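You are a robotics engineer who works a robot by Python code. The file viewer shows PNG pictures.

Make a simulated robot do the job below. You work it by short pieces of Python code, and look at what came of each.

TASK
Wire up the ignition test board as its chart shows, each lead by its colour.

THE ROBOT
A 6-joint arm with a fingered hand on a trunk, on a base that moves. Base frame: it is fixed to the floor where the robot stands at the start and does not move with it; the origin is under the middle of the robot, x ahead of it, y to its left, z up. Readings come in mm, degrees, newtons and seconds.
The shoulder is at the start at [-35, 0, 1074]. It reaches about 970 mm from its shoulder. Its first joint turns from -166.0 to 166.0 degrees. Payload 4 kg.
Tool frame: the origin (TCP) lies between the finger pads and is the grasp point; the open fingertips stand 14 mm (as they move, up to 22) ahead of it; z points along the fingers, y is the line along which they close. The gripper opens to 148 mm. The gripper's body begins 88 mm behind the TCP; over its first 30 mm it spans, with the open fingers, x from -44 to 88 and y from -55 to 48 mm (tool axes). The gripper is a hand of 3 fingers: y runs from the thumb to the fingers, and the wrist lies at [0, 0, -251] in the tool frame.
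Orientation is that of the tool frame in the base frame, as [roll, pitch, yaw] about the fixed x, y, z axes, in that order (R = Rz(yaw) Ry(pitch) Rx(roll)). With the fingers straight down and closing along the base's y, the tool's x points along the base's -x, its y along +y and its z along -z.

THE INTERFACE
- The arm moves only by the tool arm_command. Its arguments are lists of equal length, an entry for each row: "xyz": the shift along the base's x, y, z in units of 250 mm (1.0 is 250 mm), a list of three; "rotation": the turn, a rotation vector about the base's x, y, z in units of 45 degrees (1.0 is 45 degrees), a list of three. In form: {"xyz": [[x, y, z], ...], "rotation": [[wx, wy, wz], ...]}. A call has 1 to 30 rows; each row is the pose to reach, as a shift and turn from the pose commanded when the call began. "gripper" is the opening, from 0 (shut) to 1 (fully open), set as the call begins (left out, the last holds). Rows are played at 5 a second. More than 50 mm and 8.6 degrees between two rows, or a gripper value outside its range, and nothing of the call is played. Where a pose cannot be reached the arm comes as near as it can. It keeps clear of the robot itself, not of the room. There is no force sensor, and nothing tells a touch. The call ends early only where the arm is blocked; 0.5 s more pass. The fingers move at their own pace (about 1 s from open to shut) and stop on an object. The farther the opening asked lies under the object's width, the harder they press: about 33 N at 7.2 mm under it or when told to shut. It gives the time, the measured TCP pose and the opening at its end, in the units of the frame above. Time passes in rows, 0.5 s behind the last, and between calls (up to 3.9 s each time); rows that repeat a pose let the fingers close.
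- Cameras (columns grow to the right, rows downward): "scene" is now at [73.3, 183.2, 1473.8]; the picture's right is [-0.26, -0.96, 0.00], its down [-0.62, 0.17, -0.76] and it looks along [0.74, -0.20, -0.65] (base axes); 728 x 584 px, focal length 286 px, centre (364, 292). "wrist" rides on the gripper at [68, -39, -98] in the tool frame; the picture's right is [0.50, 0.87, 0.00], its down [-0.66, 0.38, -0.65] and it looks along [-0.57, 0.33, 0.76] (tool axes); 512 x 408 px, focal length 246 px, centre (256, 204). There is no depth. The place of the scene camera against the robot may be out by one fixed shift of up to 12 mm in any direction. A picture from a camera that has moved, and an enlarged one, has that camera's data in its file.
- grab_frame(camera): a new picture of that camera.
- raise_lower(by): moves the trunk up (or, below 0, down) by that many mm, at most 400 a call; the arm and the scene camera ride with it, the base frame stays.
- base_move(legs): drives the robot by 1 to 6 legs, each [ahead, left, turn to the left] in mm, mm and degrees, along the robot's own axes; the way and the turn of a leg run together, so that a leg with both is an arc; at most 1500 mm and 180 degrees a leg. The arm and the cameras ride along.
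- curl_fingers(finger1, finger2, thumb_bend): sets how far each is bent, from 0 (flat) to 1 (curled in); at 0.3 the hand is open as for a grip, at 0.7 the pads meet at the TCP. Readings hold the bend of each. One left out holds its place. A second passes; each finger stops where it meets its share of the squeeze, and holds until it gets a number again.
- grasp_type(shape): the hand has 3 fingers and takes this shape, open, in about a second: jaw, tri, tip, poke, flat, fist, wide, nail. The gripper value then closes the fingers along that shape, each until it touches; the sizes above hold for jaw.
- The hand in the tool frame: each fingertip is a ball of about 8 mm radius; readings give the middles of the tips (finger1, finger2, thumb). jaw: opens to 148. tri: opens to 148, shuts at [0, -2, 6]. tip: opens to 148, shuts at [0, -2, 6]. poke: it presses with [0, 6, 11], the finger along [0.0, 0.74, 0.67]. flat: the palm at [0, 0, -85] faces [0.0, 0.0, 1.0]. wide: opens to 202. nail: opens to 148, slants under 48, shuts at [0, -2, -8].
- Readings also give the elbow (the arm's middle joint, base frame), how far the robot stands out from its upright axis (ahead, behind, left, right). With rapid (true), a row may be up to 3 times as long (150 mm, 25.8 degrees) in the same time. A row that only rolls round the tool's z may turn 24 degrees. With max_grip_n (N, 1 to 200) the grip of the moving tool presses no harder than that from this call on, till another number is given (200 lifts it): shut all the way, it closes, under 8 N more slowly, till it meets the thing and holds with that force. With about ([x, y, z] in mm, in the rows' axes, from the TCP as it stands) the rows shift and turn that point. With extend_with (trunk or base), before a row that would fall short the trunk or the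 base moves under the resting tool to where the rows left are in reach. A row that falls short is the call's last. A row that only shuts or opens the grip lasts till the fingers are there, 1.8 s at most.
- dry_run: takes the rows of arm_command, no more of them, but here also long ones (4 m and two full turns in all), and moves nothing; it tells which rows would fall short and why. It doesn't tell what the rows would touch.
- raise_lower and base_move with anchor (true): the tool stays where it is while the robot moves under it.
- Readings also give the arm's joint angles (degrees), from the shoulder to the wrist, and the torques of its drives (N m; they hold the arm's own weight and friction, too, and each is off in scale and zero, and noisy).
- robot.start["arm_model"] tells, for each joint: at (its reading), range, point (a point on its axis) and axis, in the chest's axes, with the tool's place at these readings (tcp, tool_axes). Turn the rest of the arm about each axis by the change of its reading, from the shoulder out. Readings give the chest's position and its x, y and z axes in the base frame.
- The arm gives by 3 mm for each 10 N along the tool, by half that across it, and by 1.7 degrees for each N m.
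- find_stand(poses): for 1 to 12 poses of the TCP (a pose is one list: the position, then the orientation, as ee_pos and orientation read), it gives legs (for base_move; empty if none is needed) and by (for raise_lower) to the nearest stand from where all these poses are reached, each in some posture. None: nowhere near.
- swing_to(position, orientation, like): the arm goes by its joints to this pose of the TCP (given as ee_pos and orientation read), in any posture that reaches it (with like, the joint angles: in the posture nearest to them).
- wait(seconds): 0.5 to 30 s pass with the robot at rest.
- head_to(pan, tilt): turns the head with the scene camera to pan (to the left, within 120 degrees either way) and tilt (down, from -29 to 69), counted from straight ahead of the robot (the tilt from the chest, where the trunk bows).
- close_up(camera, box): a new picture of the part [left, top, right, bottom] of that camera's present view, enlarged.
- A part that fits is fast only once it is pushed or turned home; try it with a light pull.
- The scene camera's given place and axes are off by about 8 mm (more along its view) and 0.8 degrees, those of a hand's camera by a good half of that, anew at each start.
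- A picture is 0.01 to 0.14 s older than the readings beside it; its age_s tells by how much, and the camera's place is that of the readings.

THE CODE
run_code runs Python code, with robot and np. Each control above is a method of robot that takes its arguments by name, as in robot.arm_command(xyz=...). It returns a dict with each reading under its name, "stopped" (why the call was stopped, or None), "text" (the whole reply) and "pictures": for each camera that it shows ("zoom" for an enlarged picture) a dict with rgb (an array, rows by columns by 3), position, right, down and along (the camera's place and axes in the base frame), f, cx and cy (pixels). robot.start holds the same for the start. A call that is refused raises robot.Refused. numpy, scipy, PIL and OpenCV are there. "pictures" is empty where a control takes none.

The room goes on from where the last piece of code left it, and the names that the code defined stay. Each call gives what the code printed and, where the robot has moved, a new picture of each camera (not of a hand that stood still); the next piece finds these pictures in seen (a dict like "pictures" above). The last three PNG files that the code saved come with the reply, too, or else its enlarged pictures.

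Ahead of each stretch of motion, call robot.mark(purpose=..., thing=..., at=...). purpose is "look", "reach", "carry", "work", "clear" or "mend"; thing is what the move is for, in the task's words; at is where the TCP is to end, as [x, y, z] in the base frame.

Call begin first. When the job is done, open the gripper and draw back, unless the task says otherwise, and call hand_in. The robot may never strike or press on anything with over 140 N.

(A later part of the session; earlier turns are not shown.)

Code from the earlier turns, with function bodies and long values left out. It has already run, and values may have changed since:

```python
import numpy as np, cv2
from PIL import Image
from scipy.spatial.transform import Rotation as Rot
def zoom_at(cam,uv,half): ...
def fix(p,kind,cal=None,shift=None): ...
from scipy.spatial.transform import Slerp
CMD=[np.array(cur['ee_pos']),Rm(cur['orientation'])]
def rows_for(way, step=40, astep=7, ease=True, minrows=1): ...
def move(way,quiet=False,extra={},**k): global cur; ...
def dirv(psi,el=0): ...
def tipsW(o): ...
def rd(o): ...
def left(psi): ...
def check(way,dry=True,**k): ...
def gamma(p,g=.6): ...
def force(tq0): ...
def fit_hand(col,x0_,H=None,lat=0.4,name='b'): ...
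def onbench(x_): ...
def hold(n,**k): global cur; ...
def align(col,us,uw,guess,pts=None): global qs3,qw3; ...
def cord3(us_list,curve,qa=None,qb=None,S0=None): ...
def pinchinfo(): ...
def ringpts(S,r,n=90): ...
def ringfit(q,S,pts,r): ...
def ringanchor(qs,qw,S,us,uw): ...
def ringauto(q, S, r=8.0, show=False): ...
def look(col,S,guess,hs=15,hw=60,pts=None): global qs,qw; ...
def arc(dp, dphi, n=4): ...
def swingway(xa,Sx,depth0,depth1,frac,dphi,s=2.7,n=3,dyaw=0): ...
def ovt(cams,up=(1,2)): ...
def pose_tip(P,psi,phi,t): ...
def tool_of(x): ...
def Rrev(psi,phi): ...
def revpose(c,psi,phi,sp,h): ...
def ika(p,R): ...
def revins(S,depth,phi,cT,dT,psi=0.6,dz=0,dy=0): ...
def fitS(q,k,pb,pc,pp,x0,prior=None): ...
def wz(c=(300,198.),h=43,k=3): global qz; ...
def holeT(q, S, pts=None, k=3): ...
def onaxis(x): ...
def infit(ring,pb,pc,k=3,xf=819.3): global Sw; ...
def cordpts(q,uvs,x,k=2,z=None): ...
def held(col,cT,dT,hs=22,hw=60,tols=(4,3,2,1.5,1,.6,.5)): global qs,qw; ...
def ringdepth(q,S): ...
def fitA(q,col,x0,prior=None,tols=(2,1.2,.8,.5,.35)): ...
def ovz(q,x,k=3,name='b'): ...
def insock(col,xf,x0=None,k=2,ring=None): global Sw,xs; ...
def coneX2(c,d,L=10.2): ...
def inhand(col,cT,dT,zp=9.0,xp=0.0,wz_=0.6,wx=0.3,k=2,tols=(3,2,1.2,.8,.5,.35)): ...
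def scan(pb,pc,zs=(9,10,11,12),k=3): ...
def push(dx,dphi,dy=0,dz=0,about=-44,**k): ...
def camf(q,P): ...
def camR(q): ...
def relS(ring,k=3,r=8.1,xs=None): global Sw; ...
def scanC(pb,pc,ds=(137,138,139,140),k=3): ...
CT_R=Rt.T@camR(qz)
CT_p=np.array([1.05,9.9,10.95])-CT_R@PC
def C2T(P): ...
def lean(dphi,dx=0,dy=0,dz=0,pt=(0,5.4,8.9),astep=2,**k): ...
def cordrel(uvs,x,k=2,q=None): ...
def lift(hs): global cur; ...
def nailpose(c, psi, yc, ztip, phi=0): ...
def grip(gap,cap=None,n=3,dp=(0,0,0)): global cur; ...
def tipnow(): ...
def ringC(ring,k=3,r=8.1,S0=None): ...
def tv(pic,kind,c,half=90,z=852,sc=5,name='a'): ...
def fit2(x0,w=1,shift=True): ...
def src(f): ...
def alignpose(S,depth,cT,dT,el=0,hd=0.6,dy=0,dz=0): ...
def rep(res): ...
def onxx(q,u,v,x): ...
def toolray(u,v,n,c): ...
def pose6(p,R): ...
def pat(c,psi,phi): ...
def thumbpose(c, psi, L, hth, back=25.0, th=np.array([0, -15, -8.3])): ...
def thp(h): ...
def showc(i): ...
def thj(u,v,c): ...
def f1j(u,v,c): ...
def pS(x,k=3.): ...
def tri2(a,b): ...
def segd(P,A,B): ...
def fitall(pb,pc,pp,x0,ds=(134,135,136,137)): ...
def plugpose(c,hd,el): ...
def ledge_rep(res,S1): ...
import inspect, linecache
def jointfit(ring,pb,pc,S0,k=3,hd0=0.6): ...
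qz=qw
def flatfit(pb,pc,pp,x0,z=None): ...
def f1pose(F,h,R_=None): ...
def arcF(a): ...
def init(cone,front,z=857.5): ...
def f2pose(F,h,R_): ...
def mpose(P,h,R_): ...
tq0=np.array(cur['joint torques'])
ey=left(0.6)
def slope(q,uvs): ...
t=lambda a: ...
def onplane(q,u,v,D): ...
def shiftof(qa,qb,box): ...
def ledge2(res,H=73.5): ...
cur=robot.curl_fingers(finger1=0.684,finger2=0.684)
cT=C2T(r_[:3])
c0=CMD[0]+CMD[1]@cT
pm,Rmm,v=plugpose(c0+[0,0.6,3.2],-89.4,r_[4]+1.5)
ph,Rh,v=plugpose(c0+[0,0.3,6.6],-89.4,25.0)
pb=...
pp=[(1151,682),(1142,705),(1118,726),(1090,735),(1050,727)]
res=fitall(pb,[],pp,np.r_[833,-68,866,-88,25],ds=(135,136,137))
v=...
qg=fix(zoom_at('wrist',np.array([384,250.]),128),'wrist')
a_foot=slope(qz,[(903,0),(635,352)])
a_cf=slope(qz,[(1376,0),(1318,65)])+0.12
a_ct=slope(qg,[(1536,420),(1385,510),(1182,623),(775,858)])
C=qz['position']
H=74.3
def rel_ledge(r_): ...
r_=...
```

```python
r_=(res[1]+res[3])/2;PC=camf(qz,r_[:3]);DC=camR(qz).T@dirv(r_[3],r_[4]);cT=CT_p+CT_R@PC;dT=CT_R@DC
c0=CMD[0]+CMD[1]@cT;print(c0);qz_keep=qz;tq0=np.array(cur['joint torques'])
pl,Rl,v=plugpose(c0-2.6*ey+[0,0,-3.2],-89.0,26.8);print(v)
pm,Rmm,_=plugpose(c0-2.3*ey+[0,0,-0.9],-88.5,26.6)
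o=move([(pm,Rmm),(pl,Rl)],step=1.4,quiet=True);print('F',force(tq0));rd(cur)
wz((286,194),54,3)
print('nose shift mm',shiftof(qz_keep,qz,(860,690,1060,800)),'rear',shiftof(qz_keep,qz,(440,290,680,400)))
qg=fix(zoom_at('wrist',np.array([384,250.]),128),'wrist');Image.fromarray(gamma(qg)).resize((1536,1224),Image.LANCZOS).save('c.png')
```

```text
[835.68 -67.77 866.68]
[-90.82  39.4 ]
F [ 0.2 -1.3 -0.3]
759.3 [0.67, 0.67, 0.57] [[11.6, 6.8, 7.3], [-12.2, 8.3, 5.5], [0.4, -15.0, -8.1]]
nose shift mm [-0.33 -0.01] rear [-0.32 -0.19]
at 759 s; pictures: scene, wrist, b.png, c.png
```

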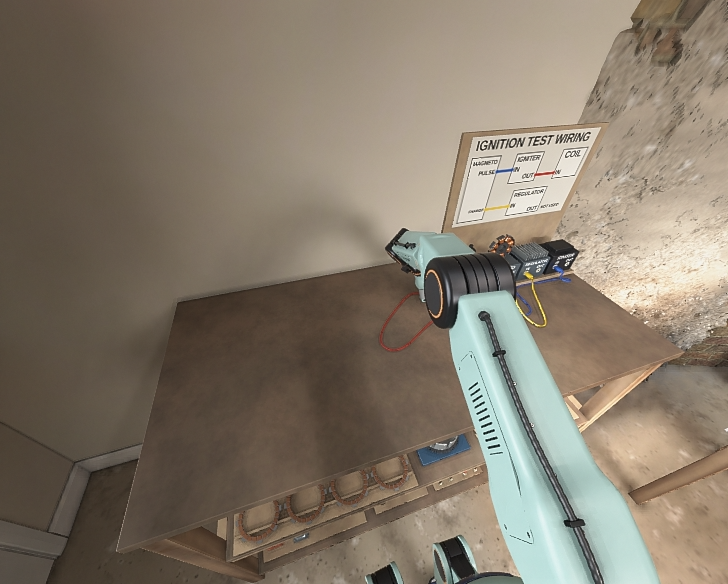

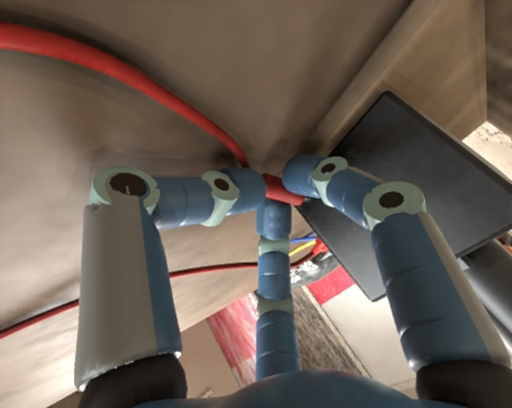

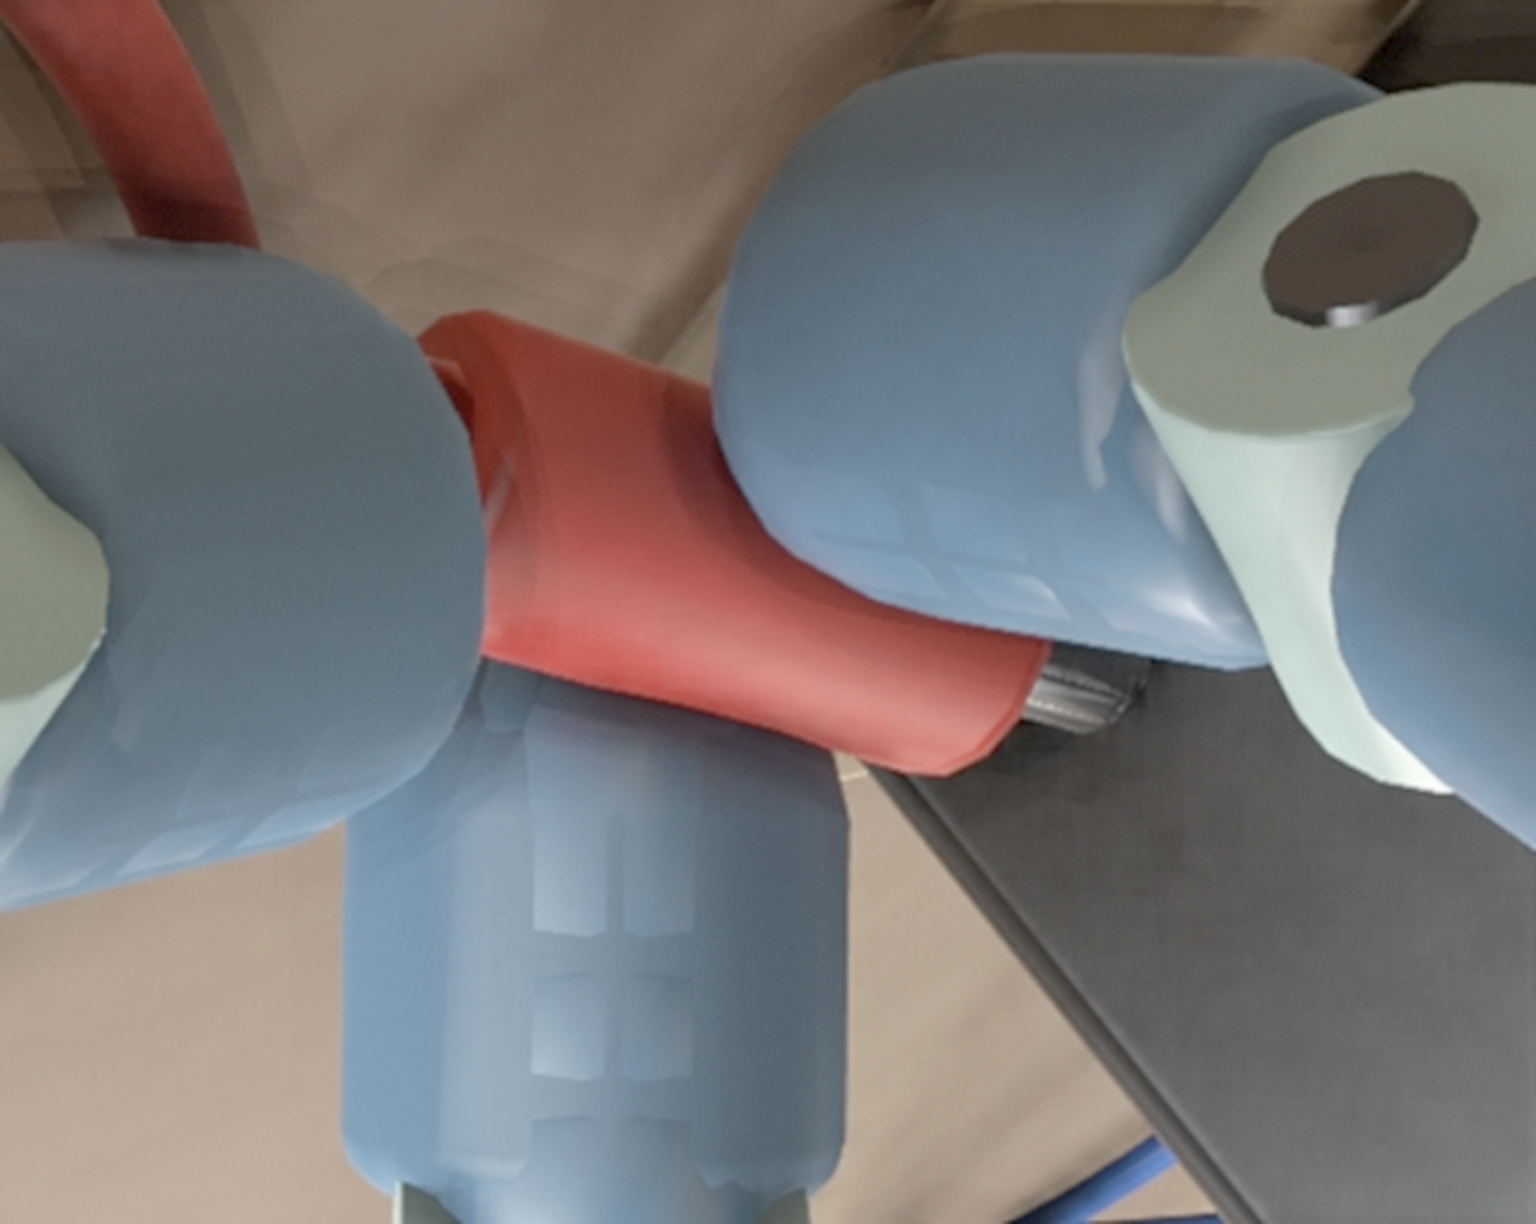

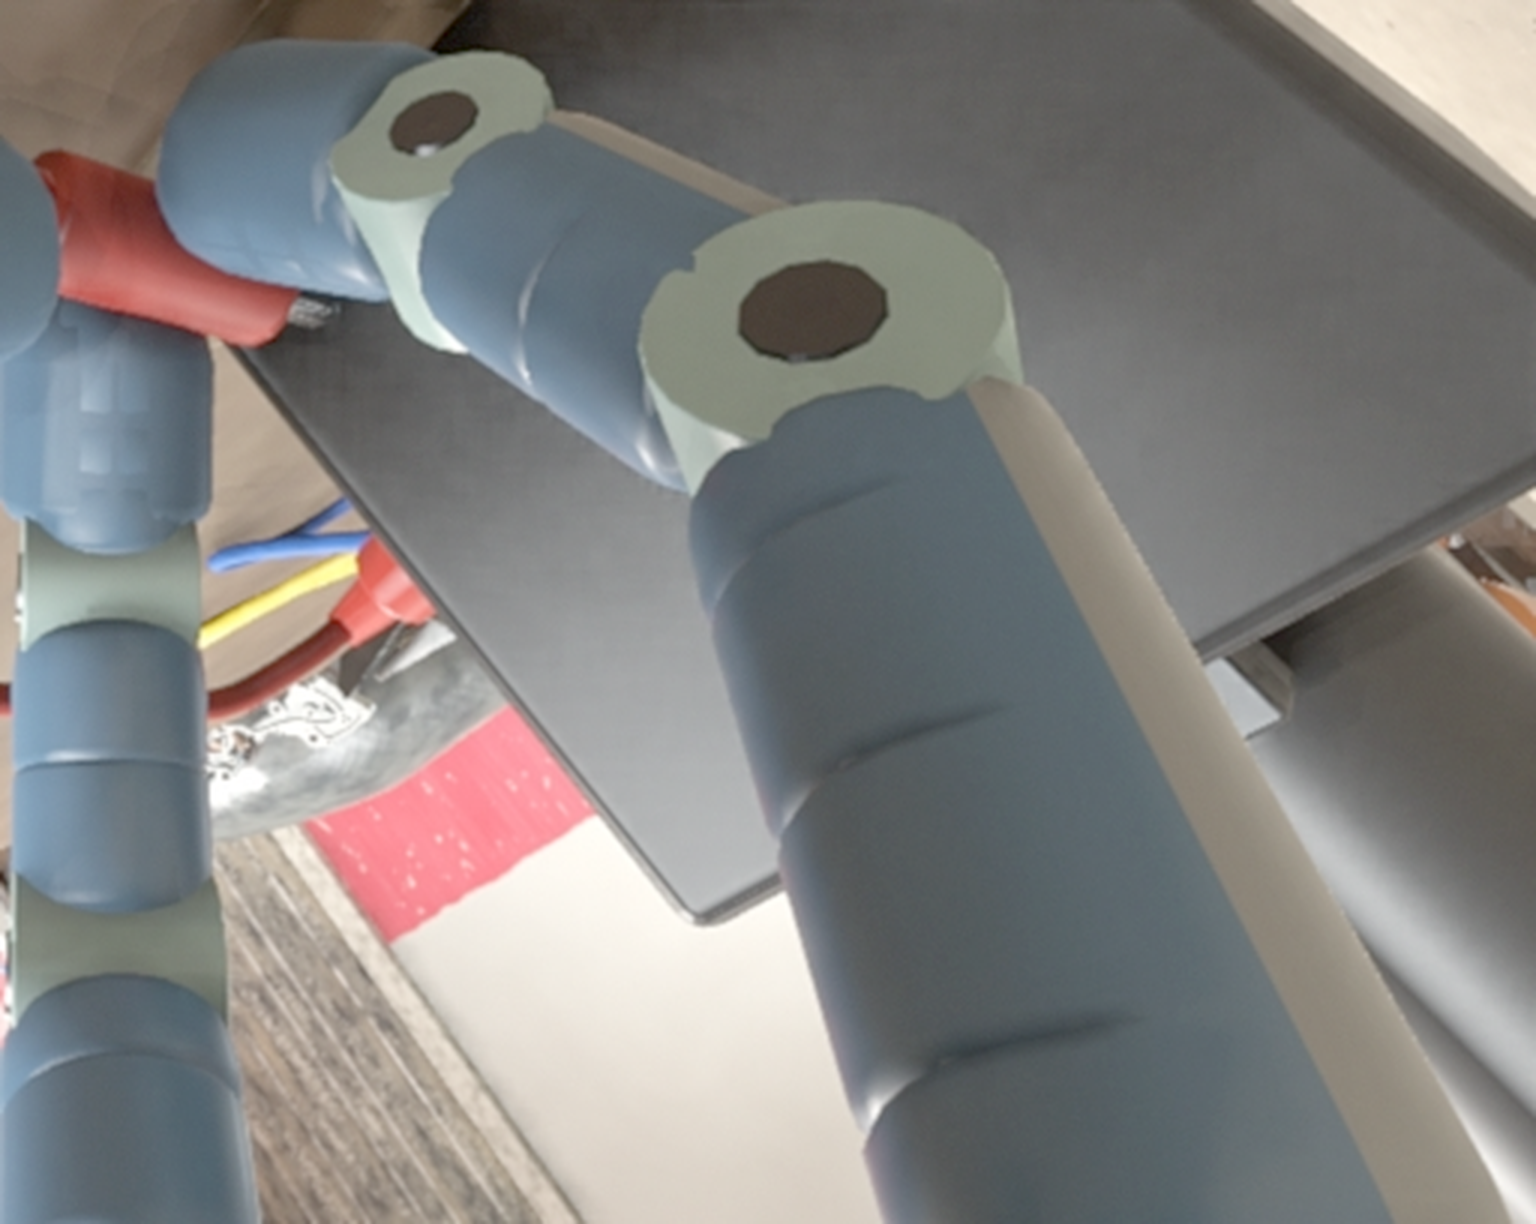

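```python
a_foot=slope(qz,[(940,0),(660,362)]);a_cf=slope(qz,[(1418,0),(1355,74)])+0.12;a_ct=slope(qg,[(1536,482),(1435,542),(1202,664),(783,889)]);print(a_foot,a_cf,a_ct)
C=qz['position'];c_,d_,_=tipnow();r2=np.r_[c_-0.4*d_,-89,np.degrees(np.arcsin(d_[2]))+0.5];rel_ledge(r2);print(CMD[0]-cur['ee_pos'],CMD[0]+CMD[1]@cT)
```

```text
[-27.24 -27.26] [-21.08 -21.06] [10.43 10.55 10.5  10.53]
to face 21.8 to edge 12.3 h 13.0 el 27.3
[2.92 2.28 0.69] [835.7  -70.37 863.48]
at 759 s; pictures: none, as the robot has not moved
```

```python
o=move([(CMD[0]+0.2*ey+[0,0,-0.5],CMD[1])],step=1.4,quiet=True);print('F',force(tq0))
cur=robot.curl_fingers(finger1=0.653,finger2=0.653);rd(cur);print('F',force(tq0),cur['ee_pos'])
wz((286,194),54,3)
```

```text
F [ 0.3 -0.9 -0.4]
761.0 [0.66, 0.65, 0.57] [[13.4, 8.2, 6.8], [-14.0, 9.1, 7.0], [0.4, -15.0, -8.1]]
F [ 0.2 -0.4 -0.4] [831.9, -61.7, 866.2]
at 761 s; pictures: scene, wrist, b.png
```

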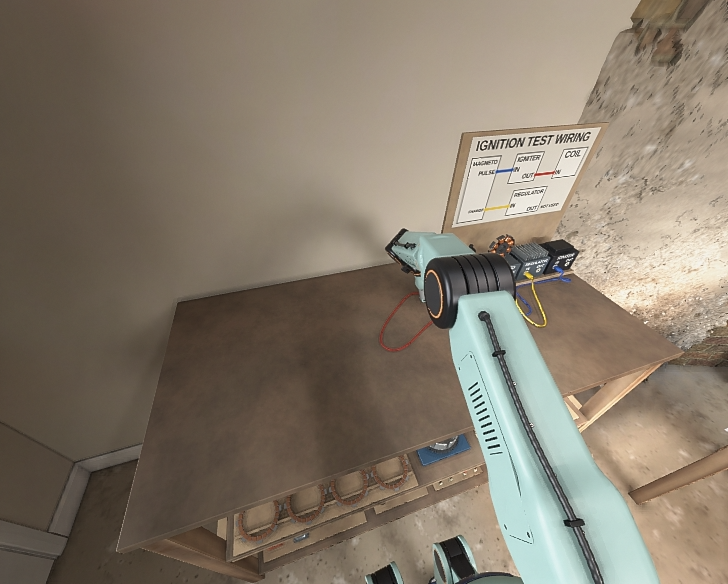

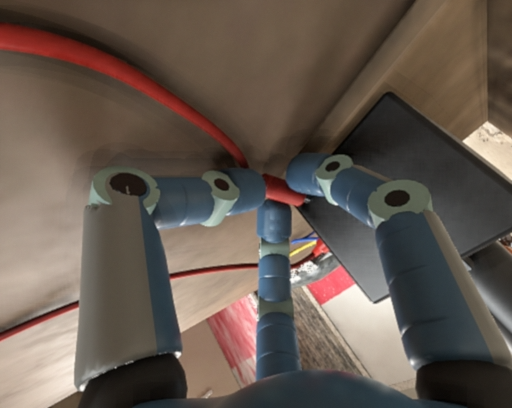

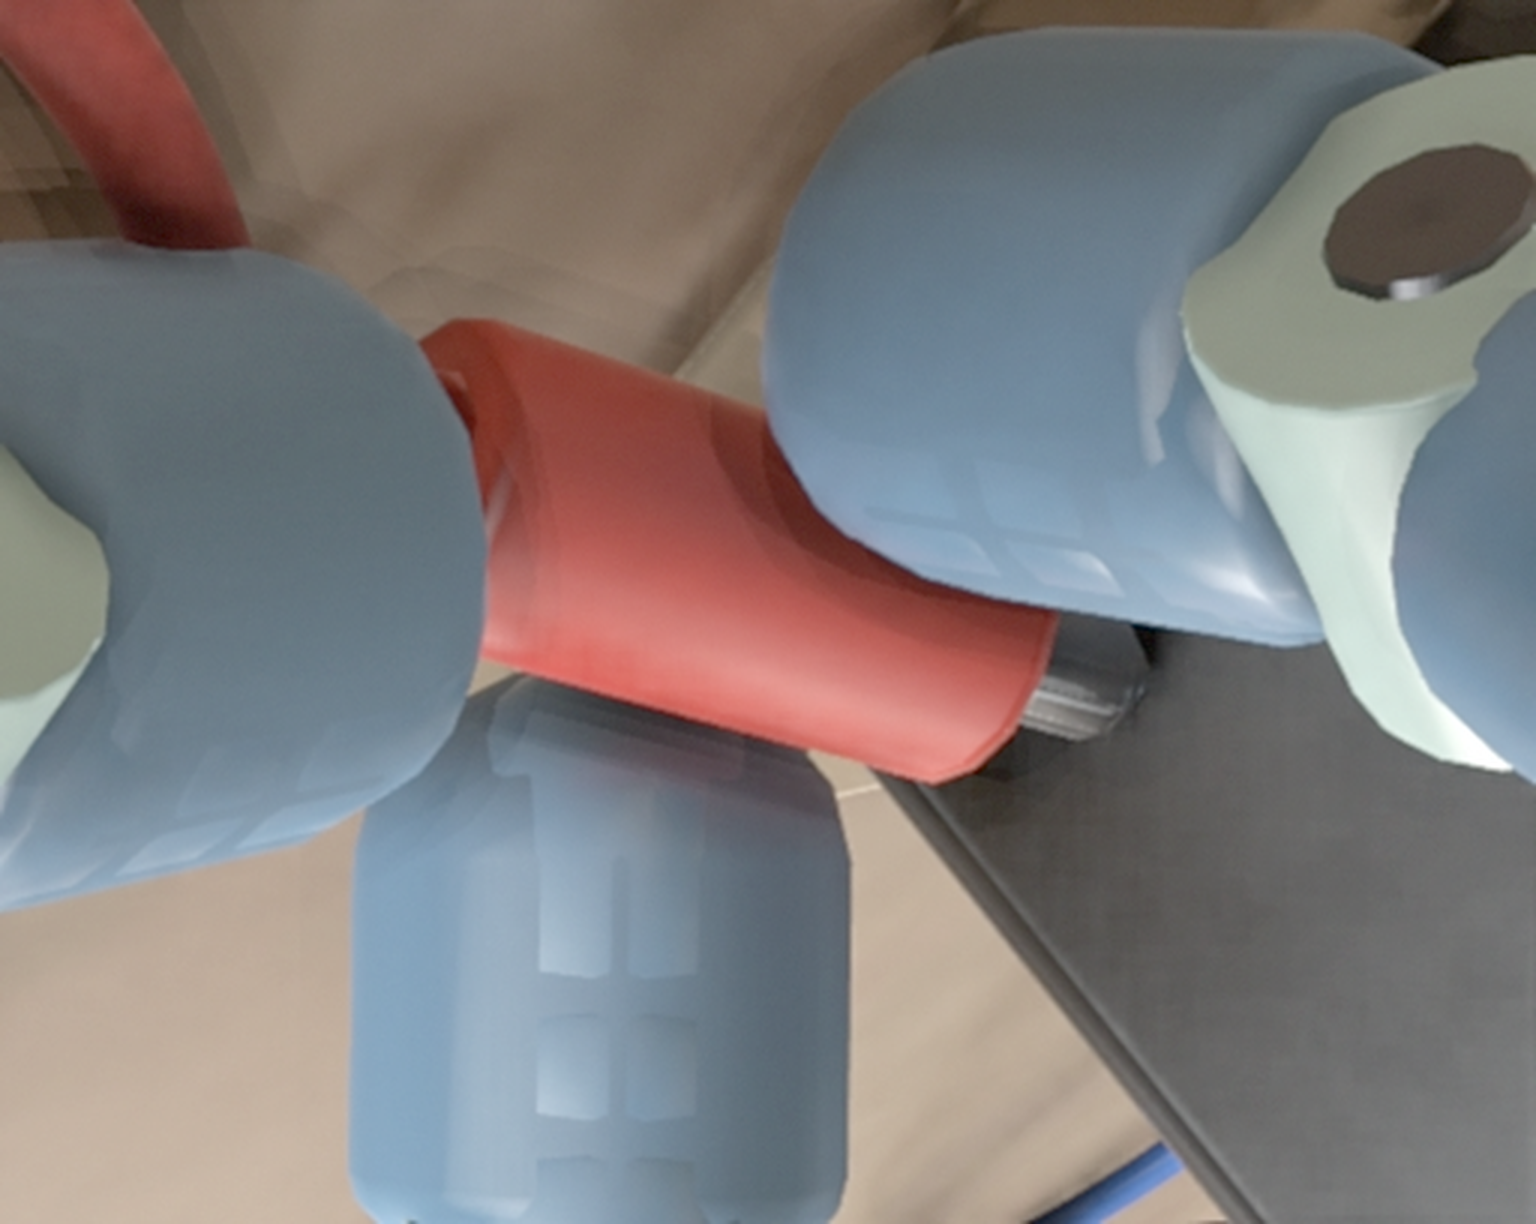

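```python
g=robot.grab_frame(camera='wrist');print(g.get('fingertips'),g.get('time'))
wz((286,194),54,3)
pb=[(424,338),(452,321),(492,320),(570,343),(660,372),(750,405),(1057,622),(1045,670),(1015,730),(980,768),(938,784),(900,776),(820,753),(720,725),(610,694),(500,664)]
pp=[(1140,640),(1147,675),(1130,712),(1098,736),(1065,738),(1035,730)]
res=fitall(pb,[],pp,np.r_[832,-71,864,-88,27],ds=(134,135,136))
for r_ in res[:2]:
  T=C2T(r_[:3]);dT_=CT_R@(camR(qz).T@dirv(r_[3],r_[4]));print('CMD frame',CMD[0]+CMD[1]@T)
  for i in range(3):
    v=np.array(cur['fingertips'][i])+[1.3,0,0]-T;s_=v@dT_;print(i,s_.round(1),(v-s_*dT_).round(1))
```

```text
None None
None 6 [831.8 -70.6 863.8 -89.2  27.9] 0.189 depth 135.4 tool [1.  5.4 8. ] yaw 1.3 pitch 11.6 z@y6 8.2 tip [832.1 -90.2 874.1]
None 0 [831.8 -70.7 863.7 -88.1  28.3] 0.057 depth 135.5 tool [0.9 5.4 8.2] yaw 2.3 pitch 11.2 z@y6 8.3 tip [832.4 -90.3 874.2]
134 0 [832.5 -69.6 864.2 -89.4  26.4] 0.072 depth 134.0 tool [1.6 4.9 7. ] yaw 1.2 pitch 13.1 z@y6 7.3 tip [832.7 -89.4 874.1]
135 0 [832.  -70.3 863.9 -88.6  27.6] 0.057 depth 135.0 tool [1.2 5.3 7.8] yaw 1.9 pitch 11.9 z@y6 7.9 tip [832.5 -90.  874.1]
136 0 [831.6 -71.1 863.5 -87.7  29. ] 0.057 depth 136.0 tool [0.7 5.6 8.6] yaw 2.6 pitch 10.5 z@y6 8.6 tip [832.3 -90.5 874.2]
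CMD frame [835.56 -69.6  863.01]
0 2.8 [13.7  0.1 -1.8]
1 3.1 [-13.7   0.6  -1.7]
2 -23.2 [  1.2   2.3 -11.5]
CMD frame [835.51 -69.74 862.92]
0 3.0 [13.7 -0.2 -2. ]
1 2.8 [-13.7   0.9  -1.7]
2 -23.2 [  1.7   2.3 -11.8]
at 761 s; pictures: b.png
```

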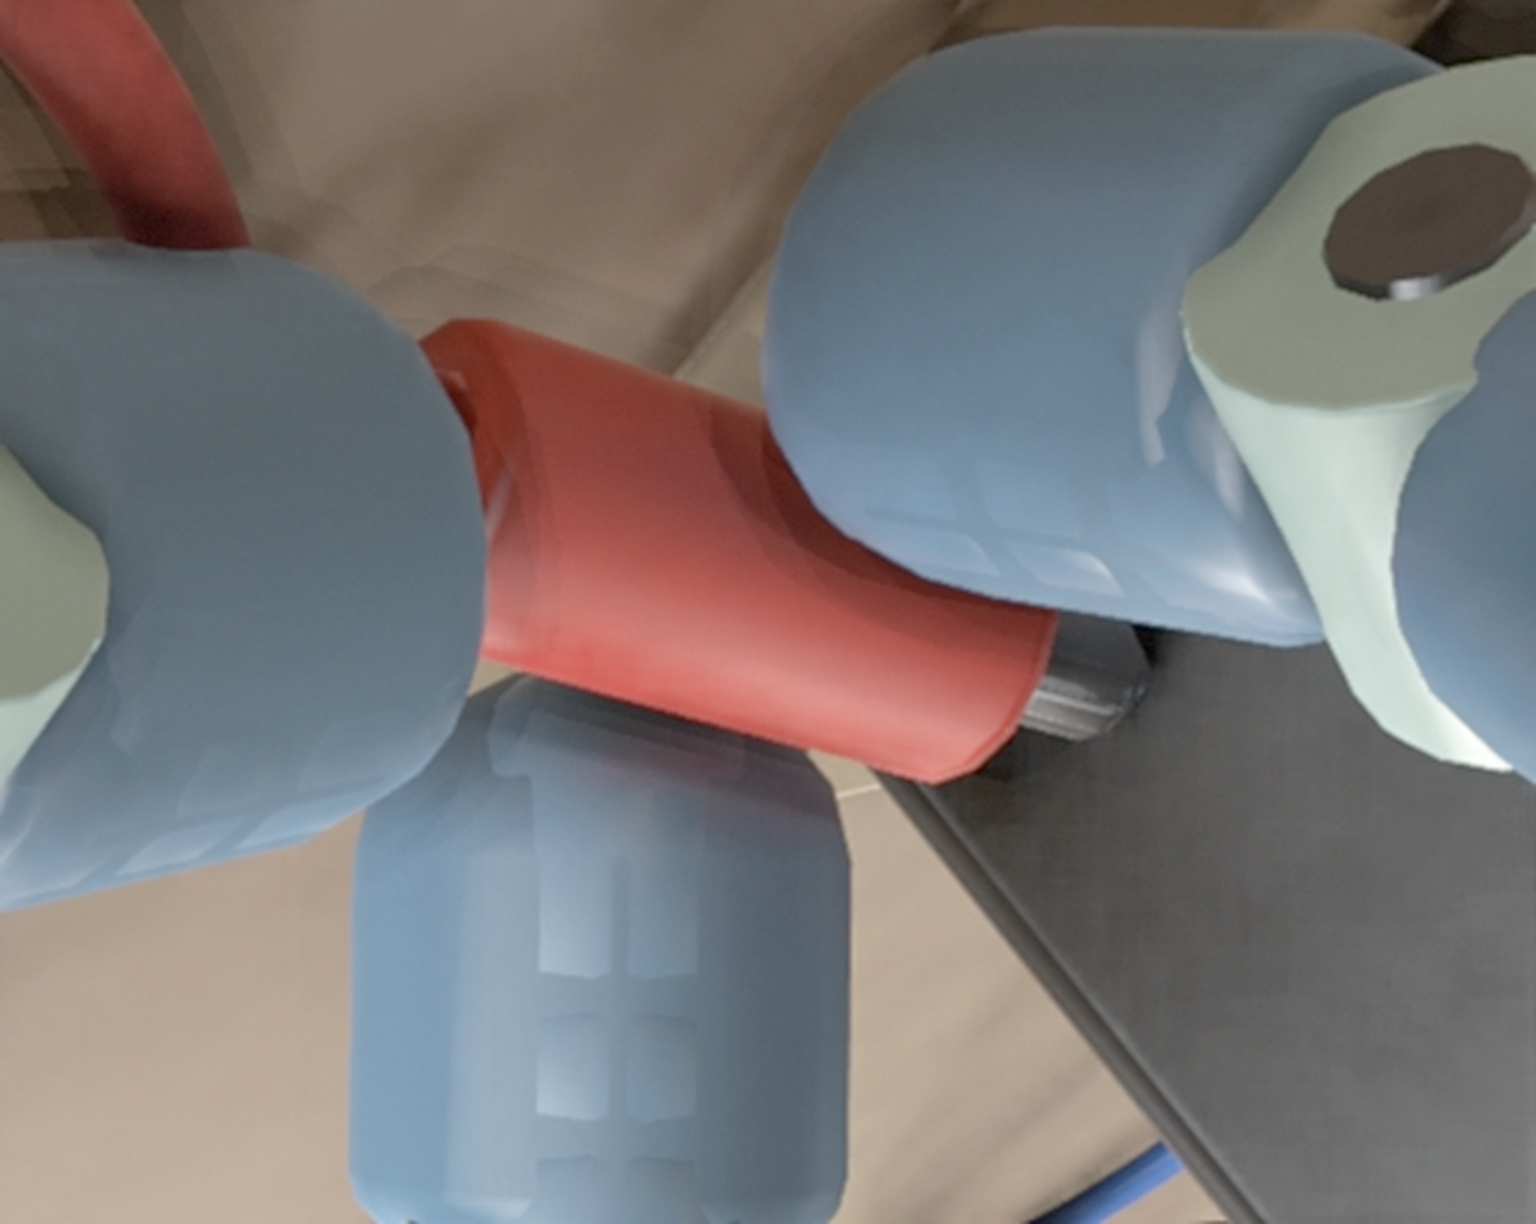

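```python
r_=(res[1]+res[3])/2;cT=C2T(r_[:3]);dT=CT_R@(camR(qz).T@dirv(r_[3],r_[4]))
Pw=CMD[0]+CMD[1]@cT;dW=CMD[1]@dT;el=np.degrees(np.arcsin(dW[2]));hd=np.degrees(np.arctan2(dW[1],dW[0]));print(cT,Pw,el,hd)
nW=np.cross(dW,left(hd));thT=np.array([1.7,-15.0,-8.1])
Rg=Rrev(hd+0.3,el+7.3);pg=Pw-Rg@np.array([1.3,8.8,5.9])
T0=CMD[0]+CMD[1]@thT;Tf=pg+Rg@thT
for T in (T0,Tf): print('thumb s',((T-Pw)@dW).round(1),'perp',((T-Pw)@nW).round(1),'lat',((T-Pw)@left(hd)).round(1))
R1=Slerp([0,1],Rot.from_matrix([CMD[1],Rg]))([.15,.7]).as_matrix()
T1=T0+1.4*nW+0.1*dW;T2=Tf+1.9*nW-0.7*dW
w=[(T1-R1[0]@thT,R1[0]),(T2-R1[1]@thT,R1[1]),(pg,Rg)]
robot.mark(purpose='reach',thing='red lead, second plug: grip it at its axis',at=[float(a) for a in pg])
cur=robot.curl_fingers(finger1=0.646,finger2=0.646);rd(cur)
o=move(w,step=1.4,astep=2,quiet=True);print('F',force(tq0),tipsW(cur)[:,2]-851.5);rd(cur)
wz((290,194),54,3)
```

```text
[1.05 5.35 7.99] [835.64 -69.53 863.02] 27.847557113709193 -88.5048009223882
thumb s -23.1 perp 11.7 lat 1.7
thumb s -25.4 perp 10.9 lat 0.3
761.9 [0.64, 0.64, 0.57] [[17.5, 8.7, 6.0], [-16.1, 10.9, 6.1], [0.4, -15.0, -8.1]]
F [ 0.5 -1.8 -1.9] [12.04 12.14 11.26]
763.5 [0.64, 0.64, 0.57] [[17.5, 8.7, 6.0], [-15.6, 9.0, 6.3], [-0.2, -14.7, -9.5]]
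at 764 s; pictures: scene, wrist, b.png
```

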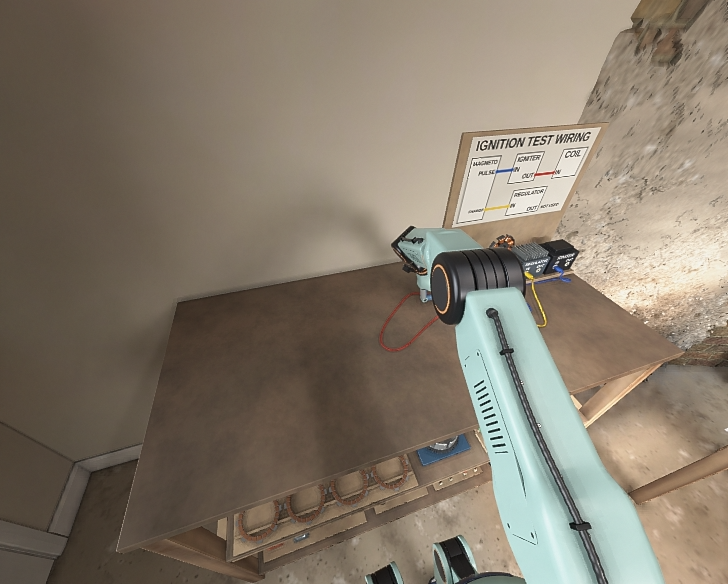

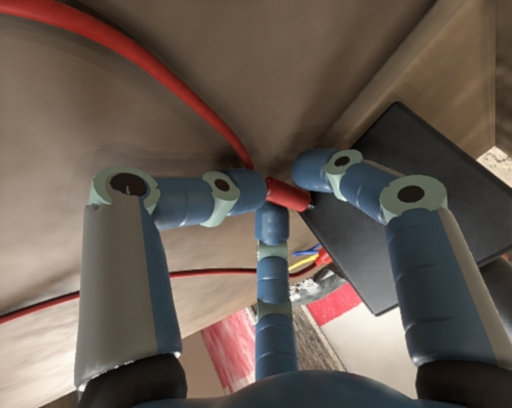

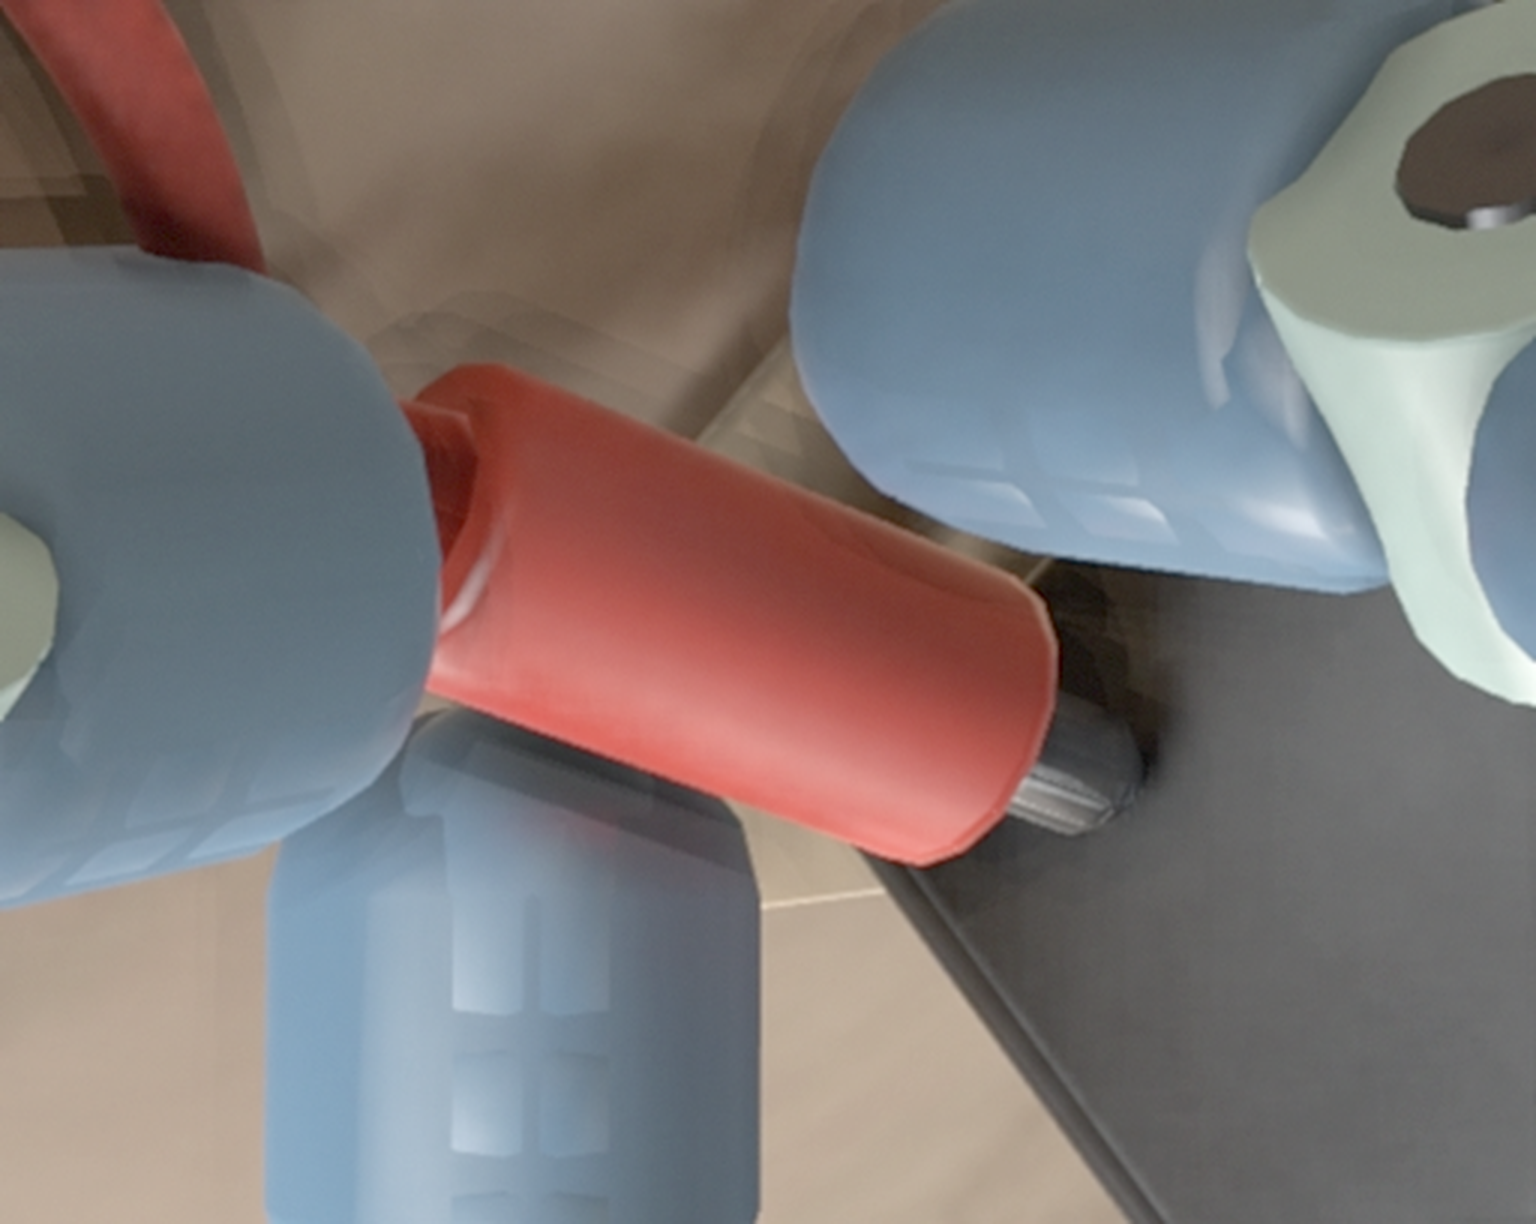

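```python
pb=[(420,392),(458,366),(500,364),(580,396),(700,444),(820,494),(940,545),(1020,579),(1046,608),(1058,660),(1051,715),(1030,770),(1003,820),(965,852),(925,867),(885,859),(800,828),(700,790),(580,745),(450,699)]
pp=[(1110,715),(1138,745),(1143,780),(1122,815),(1080,836),(1035,826)]
res=fitall(pb,[],pp,np.r_[832,-71,864,-88,27],ds=(134,135,136))
for r_ in res[:2]:
  T=C2T(r_[:3]);dT_=CT_R@(camR(qz).T@dirv(r_[3],r_[4]));print('CMD frame',CMD[0]+CMD[1]@T)
  for i in range(3):
    v=np.array(cur['fingertips'][i])+[1.3,0,0]-T;s_=v@dT_;print(i,s_.round(1),(v-s_*dT_).round(1))
```

```text
None 6 [831.9 -68.7 863.6 -89.   27. ] 0.2 depth 133.5 tool [1.3 7.3 5. ] yaw -0.8 pitch 8.2 z@y6 4.8 tip [832.3 -88.5 873.7]
None 0 [831.8 -69.  863.4 -88.5  27.1] 0.066 depth 133.9 tool [1.1 7.5 5.3] yaw -0.3 pitch 8.1 z@y6 5.1 tip [832.3 -88.8 873.5]
134 0 [831.7 -69.1 863.4 -88.4  27.2] 0.064 depth 134.0 tool [1.1 7.6 5.4] yaw -0.3 pitch 8.0 z@y6 5.2 tip [832.3 -88.8 873.5]
135 0 [831.3 -69.9 863.  -87.3  28.8] 0.075 depth 135.0 tool [0.6 7.9 6.2] yaw 0.7 pitch 6.4 z@y6 6.0 tip [832.2 -89.3 873.7]
136 0 [830.8 -70.6 862.5 -85.8  30.8] 0.095 depth 136.0 tool [0.2 8.3 7. ] yaw 2.0 pitch 4.4 z@y6 6.8 tip [832.2 -89.6 873.9]
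CMD frame [835.61 -67.83 862.9 ]
0 1.2 [17.5  0.1  0.8]
1 2.0 [-15.6  -0.4   1. ]
2 -23.9 [ -0.6   1.6 -11.1]
CMD frame [835.44 -68.17 862.73]
0 1.2 [17.7  0.   0.5]
1 1.7 [-15.4  -0.2   0.7]
2 -24.1 [ -0.2   1.6 -11.5]
at 764 s; pictures: none, as the robot has not moved
```

```python
cur=robot.curl_fingers(finger1=0.686,finger2=0.686);rd(cur);print('F',force(tq0),cur['ee_pos'])
robot.mark(purpose='carry',thing='red lead, second plug to IGNITER OUT',at=[782.,-518.,897.])
p0=CMD[0].copy()
o=move([(p0+[0,1.5,3.5],CMD[1]),(p0+[-0.5,6,11],CMD[1])],step=3,quiet=True);print('F',force(tq0));rd(cur)
wz((290,194),54,3)
```

```text
764.7 [0.67, 0.68, 0.57] [[12.2, 5.4, 6.6], [-10.3, 4.9, 6.8], [-0.1, -14.2, -8.6]]
F [ 0.5  0.4 -3.4] [830.8, -61.9, 864.2]
F [ 0.3 -0.4 -0.2]
766.2 [0.67, 0.64, 0.57] [[11.0, 9.4, 6.3], [-13.1, 9.8, 9.3], [-0.1, -14.4, -8.5]]
at 766 s; pictures: scene, wrist, b.png
```

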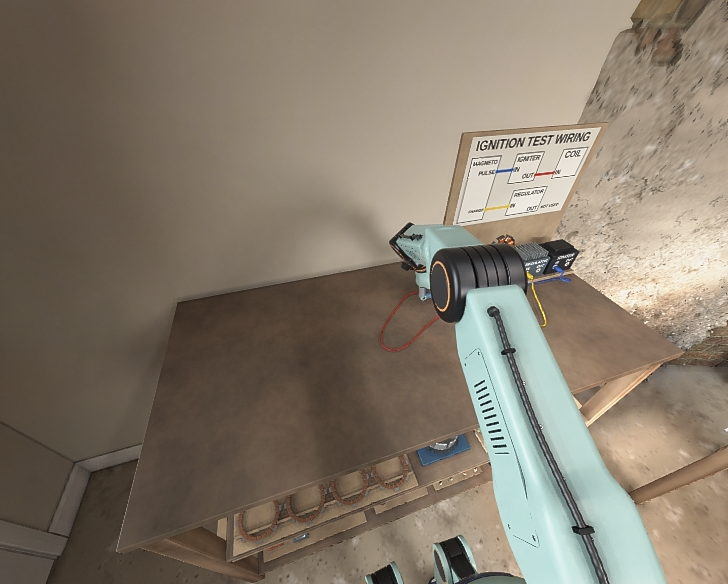

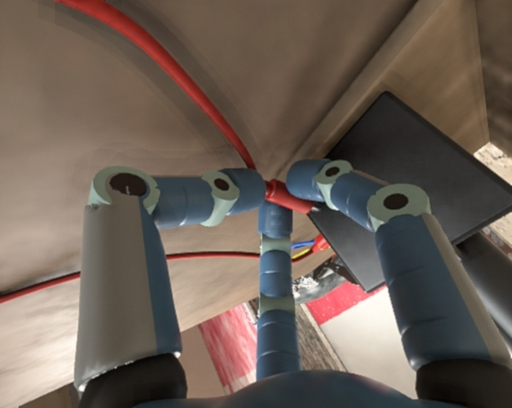

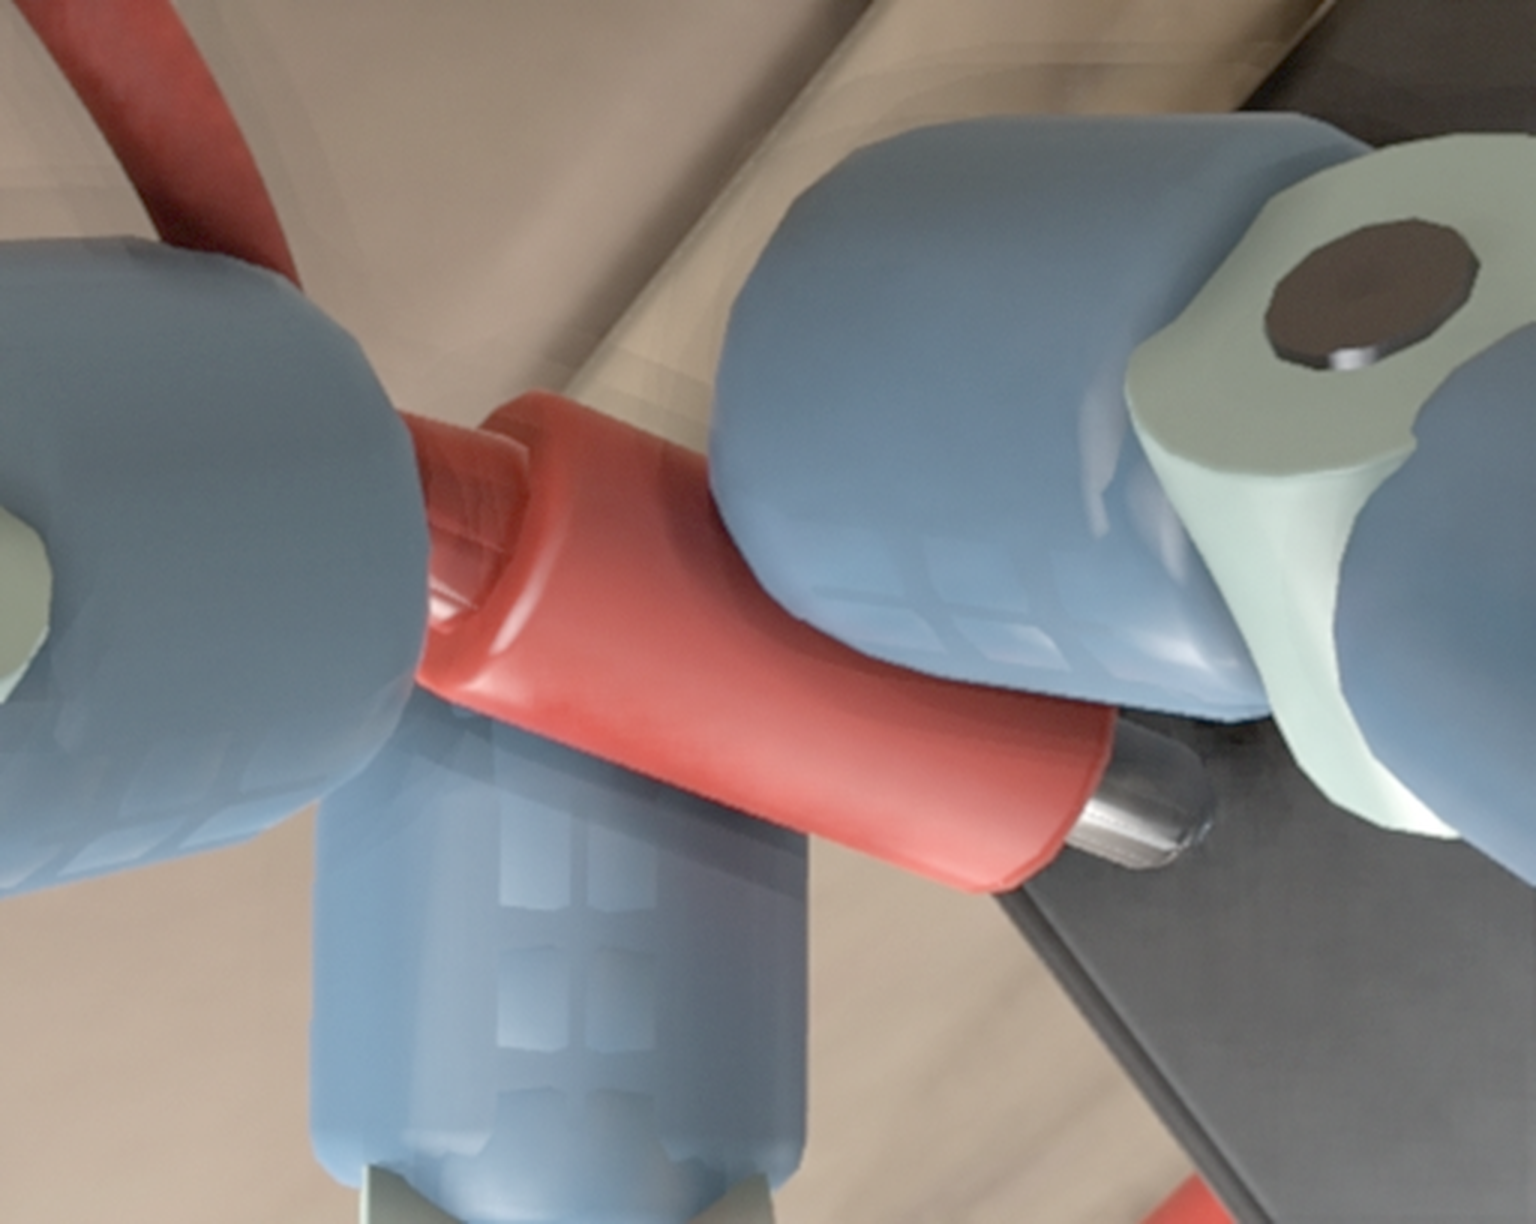

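```python
pb=[(483,421),(505,401),(535,391),(565,396),(630,423),(695,451),(1115,720),(1108,755),(1088,805),(1058,852),(1022,883),(985,893),(950,886),(860,853),(760,815),(650,773),(540,730),(440,693)]
pc=[(410,413),(450,424)]
pp=[(1150,735),(1195,757),(1214,790),(1208,830),(1180,858),(1140,868),(1095,855)]
res=fitall(pb,pc,pp,np.r_[831,-66,874,-88,27],ds=(134,135,136))
for r_ in res[:2]:
  T=C2T(r_[:3]);dT_=CT_R@(camR(qz).T@dirv(r_[3],r_[4]));print('CMD frame',CMD[0]+CMD[1]@T)
  for i in range(3):
    v=np.array(cur['fingertips'][i])+[1.3,0,0]-T;s_=v@dT_;print(i,s_.round(1),(v-s_*dT_).round(1))
qz_grip=qz
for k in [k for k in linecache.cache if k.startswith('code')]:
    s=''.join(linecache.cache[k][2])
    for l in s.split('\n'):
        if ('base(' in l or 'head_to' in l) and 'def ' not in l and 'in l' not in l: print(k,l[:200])
print(cur['stands out'])
```

```text
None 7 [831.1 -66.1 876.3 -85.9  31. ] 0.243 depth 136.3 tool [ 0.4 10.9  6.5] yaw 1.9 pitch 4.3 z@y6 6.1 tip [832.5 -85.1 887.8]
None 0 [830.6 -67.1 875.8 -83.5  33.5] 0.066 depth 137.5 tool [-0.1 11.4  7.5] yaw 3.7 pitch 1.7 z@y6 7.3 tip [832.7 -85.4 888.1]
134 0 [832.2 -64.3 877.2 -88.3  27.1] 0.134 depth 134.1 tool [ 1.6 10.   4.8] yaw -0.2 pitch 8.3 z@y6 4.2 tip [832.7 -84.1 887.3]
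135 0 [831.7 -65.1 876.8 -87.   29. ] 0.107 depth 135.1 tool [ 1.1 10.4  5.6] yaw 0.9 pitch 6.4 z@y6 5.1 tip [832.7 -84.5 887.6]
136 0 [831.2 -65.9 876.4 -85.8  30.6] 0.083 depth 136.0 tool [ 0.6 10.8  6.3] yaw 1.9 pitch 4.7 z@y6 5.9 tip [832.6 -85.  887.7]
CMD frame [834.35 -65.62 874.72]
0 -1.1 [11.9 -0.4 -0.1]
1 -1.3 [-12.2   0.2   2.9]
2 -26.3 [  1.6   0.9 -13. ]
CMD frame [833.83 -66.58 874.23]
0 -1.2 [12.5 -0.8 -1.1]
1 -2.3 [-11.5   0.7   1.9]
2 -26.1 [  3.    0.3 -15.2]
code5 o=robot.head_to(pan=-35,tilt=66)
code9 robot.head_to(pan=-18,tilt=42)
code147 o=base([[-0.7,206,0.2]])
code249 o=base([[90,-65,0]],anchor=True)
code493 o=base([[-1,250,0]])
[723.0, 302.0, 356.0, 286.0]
at 766 s; pictures: none, as the robot has not moved
```

```python
r_=res[4]*0.7+res[1]*0.3;PC=camf(qz,r_[:3]);DC=camR(qz).T@dirv(r_[3],r_[4]);cT=CT_p+CT_R@PC;dT=CT_R@DC;print(cT,dT)
way=[plugpose(c,h,e)[:2] for c,h,e in (([828,-46,886],-83,26),([792,-20,897],-64,17),([750,-42,902],-32,8),([737,-119,898],0.6,0))]
qq=check(way,step=18,astep=6.5)
# knuckle clearance from the coil box
pp_,RR_=rows_for(way,step=18,astep=6.5);K=np.array([[50,28,-25],[-50,28,-25],[30,18,0],[-30,18,0],[68,-39,-98]])
def boxd(P,lo,hi): return np.linalg.norm(np.maximum(np.maximum(lo-P,P-hi),0))
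print([round(min(boxd(p+R_@k,np.array([821,-167,862]),np.array([900,-89,937])) for k in K)) for p,R_ in zip(pp_,RR_.as_matrix())])
o=move(way,step=18,astep=6.5);rd(cur)
wz((290,194),54,3)
```

```text
[ 0.39 10.96  6.67] [0.04 1.   0.07]
16 rows; first 16 : every row is in reach
q min [ 10.  32.  56. -36.  39. -33.   0.] max [32. 52. 87.  8. 60. 96.  0.] end [ 32.  42.  68.   8.  58. -33.   0.] maxstep 11.933266732570203
[31, 45, 57, 69, 77, 80, 82, 83, 84, 84, 83, 80, 77, 73, 71, 70]
t 769.9 pos [721.9, -119.7, 904.5] err [-3.71 -0.68  0.58] aerr [-0.2   0.04 -0.24] 
 q [32.0, 41.3, 0.0, 69.4, 8.0, 57.9, -33.2] tips [[10.7, 8.3, 6.6], [-13.9, 9.0, 7.8], [-0.1, -14.4, -8.5]] [0.67, 0.65, 0.57] base [200.5, 203.5, 0.4] chest [134.5, 204.0, 1079.4]
769.9 [0.67, 0.65, 0.57] [[10.7, 8.3, 6.6], [-13.9, 9.0, 7.8], [-0.1, -14.4, -8.5]]
at 770 s; pictures: scene, wrist, b.png
```

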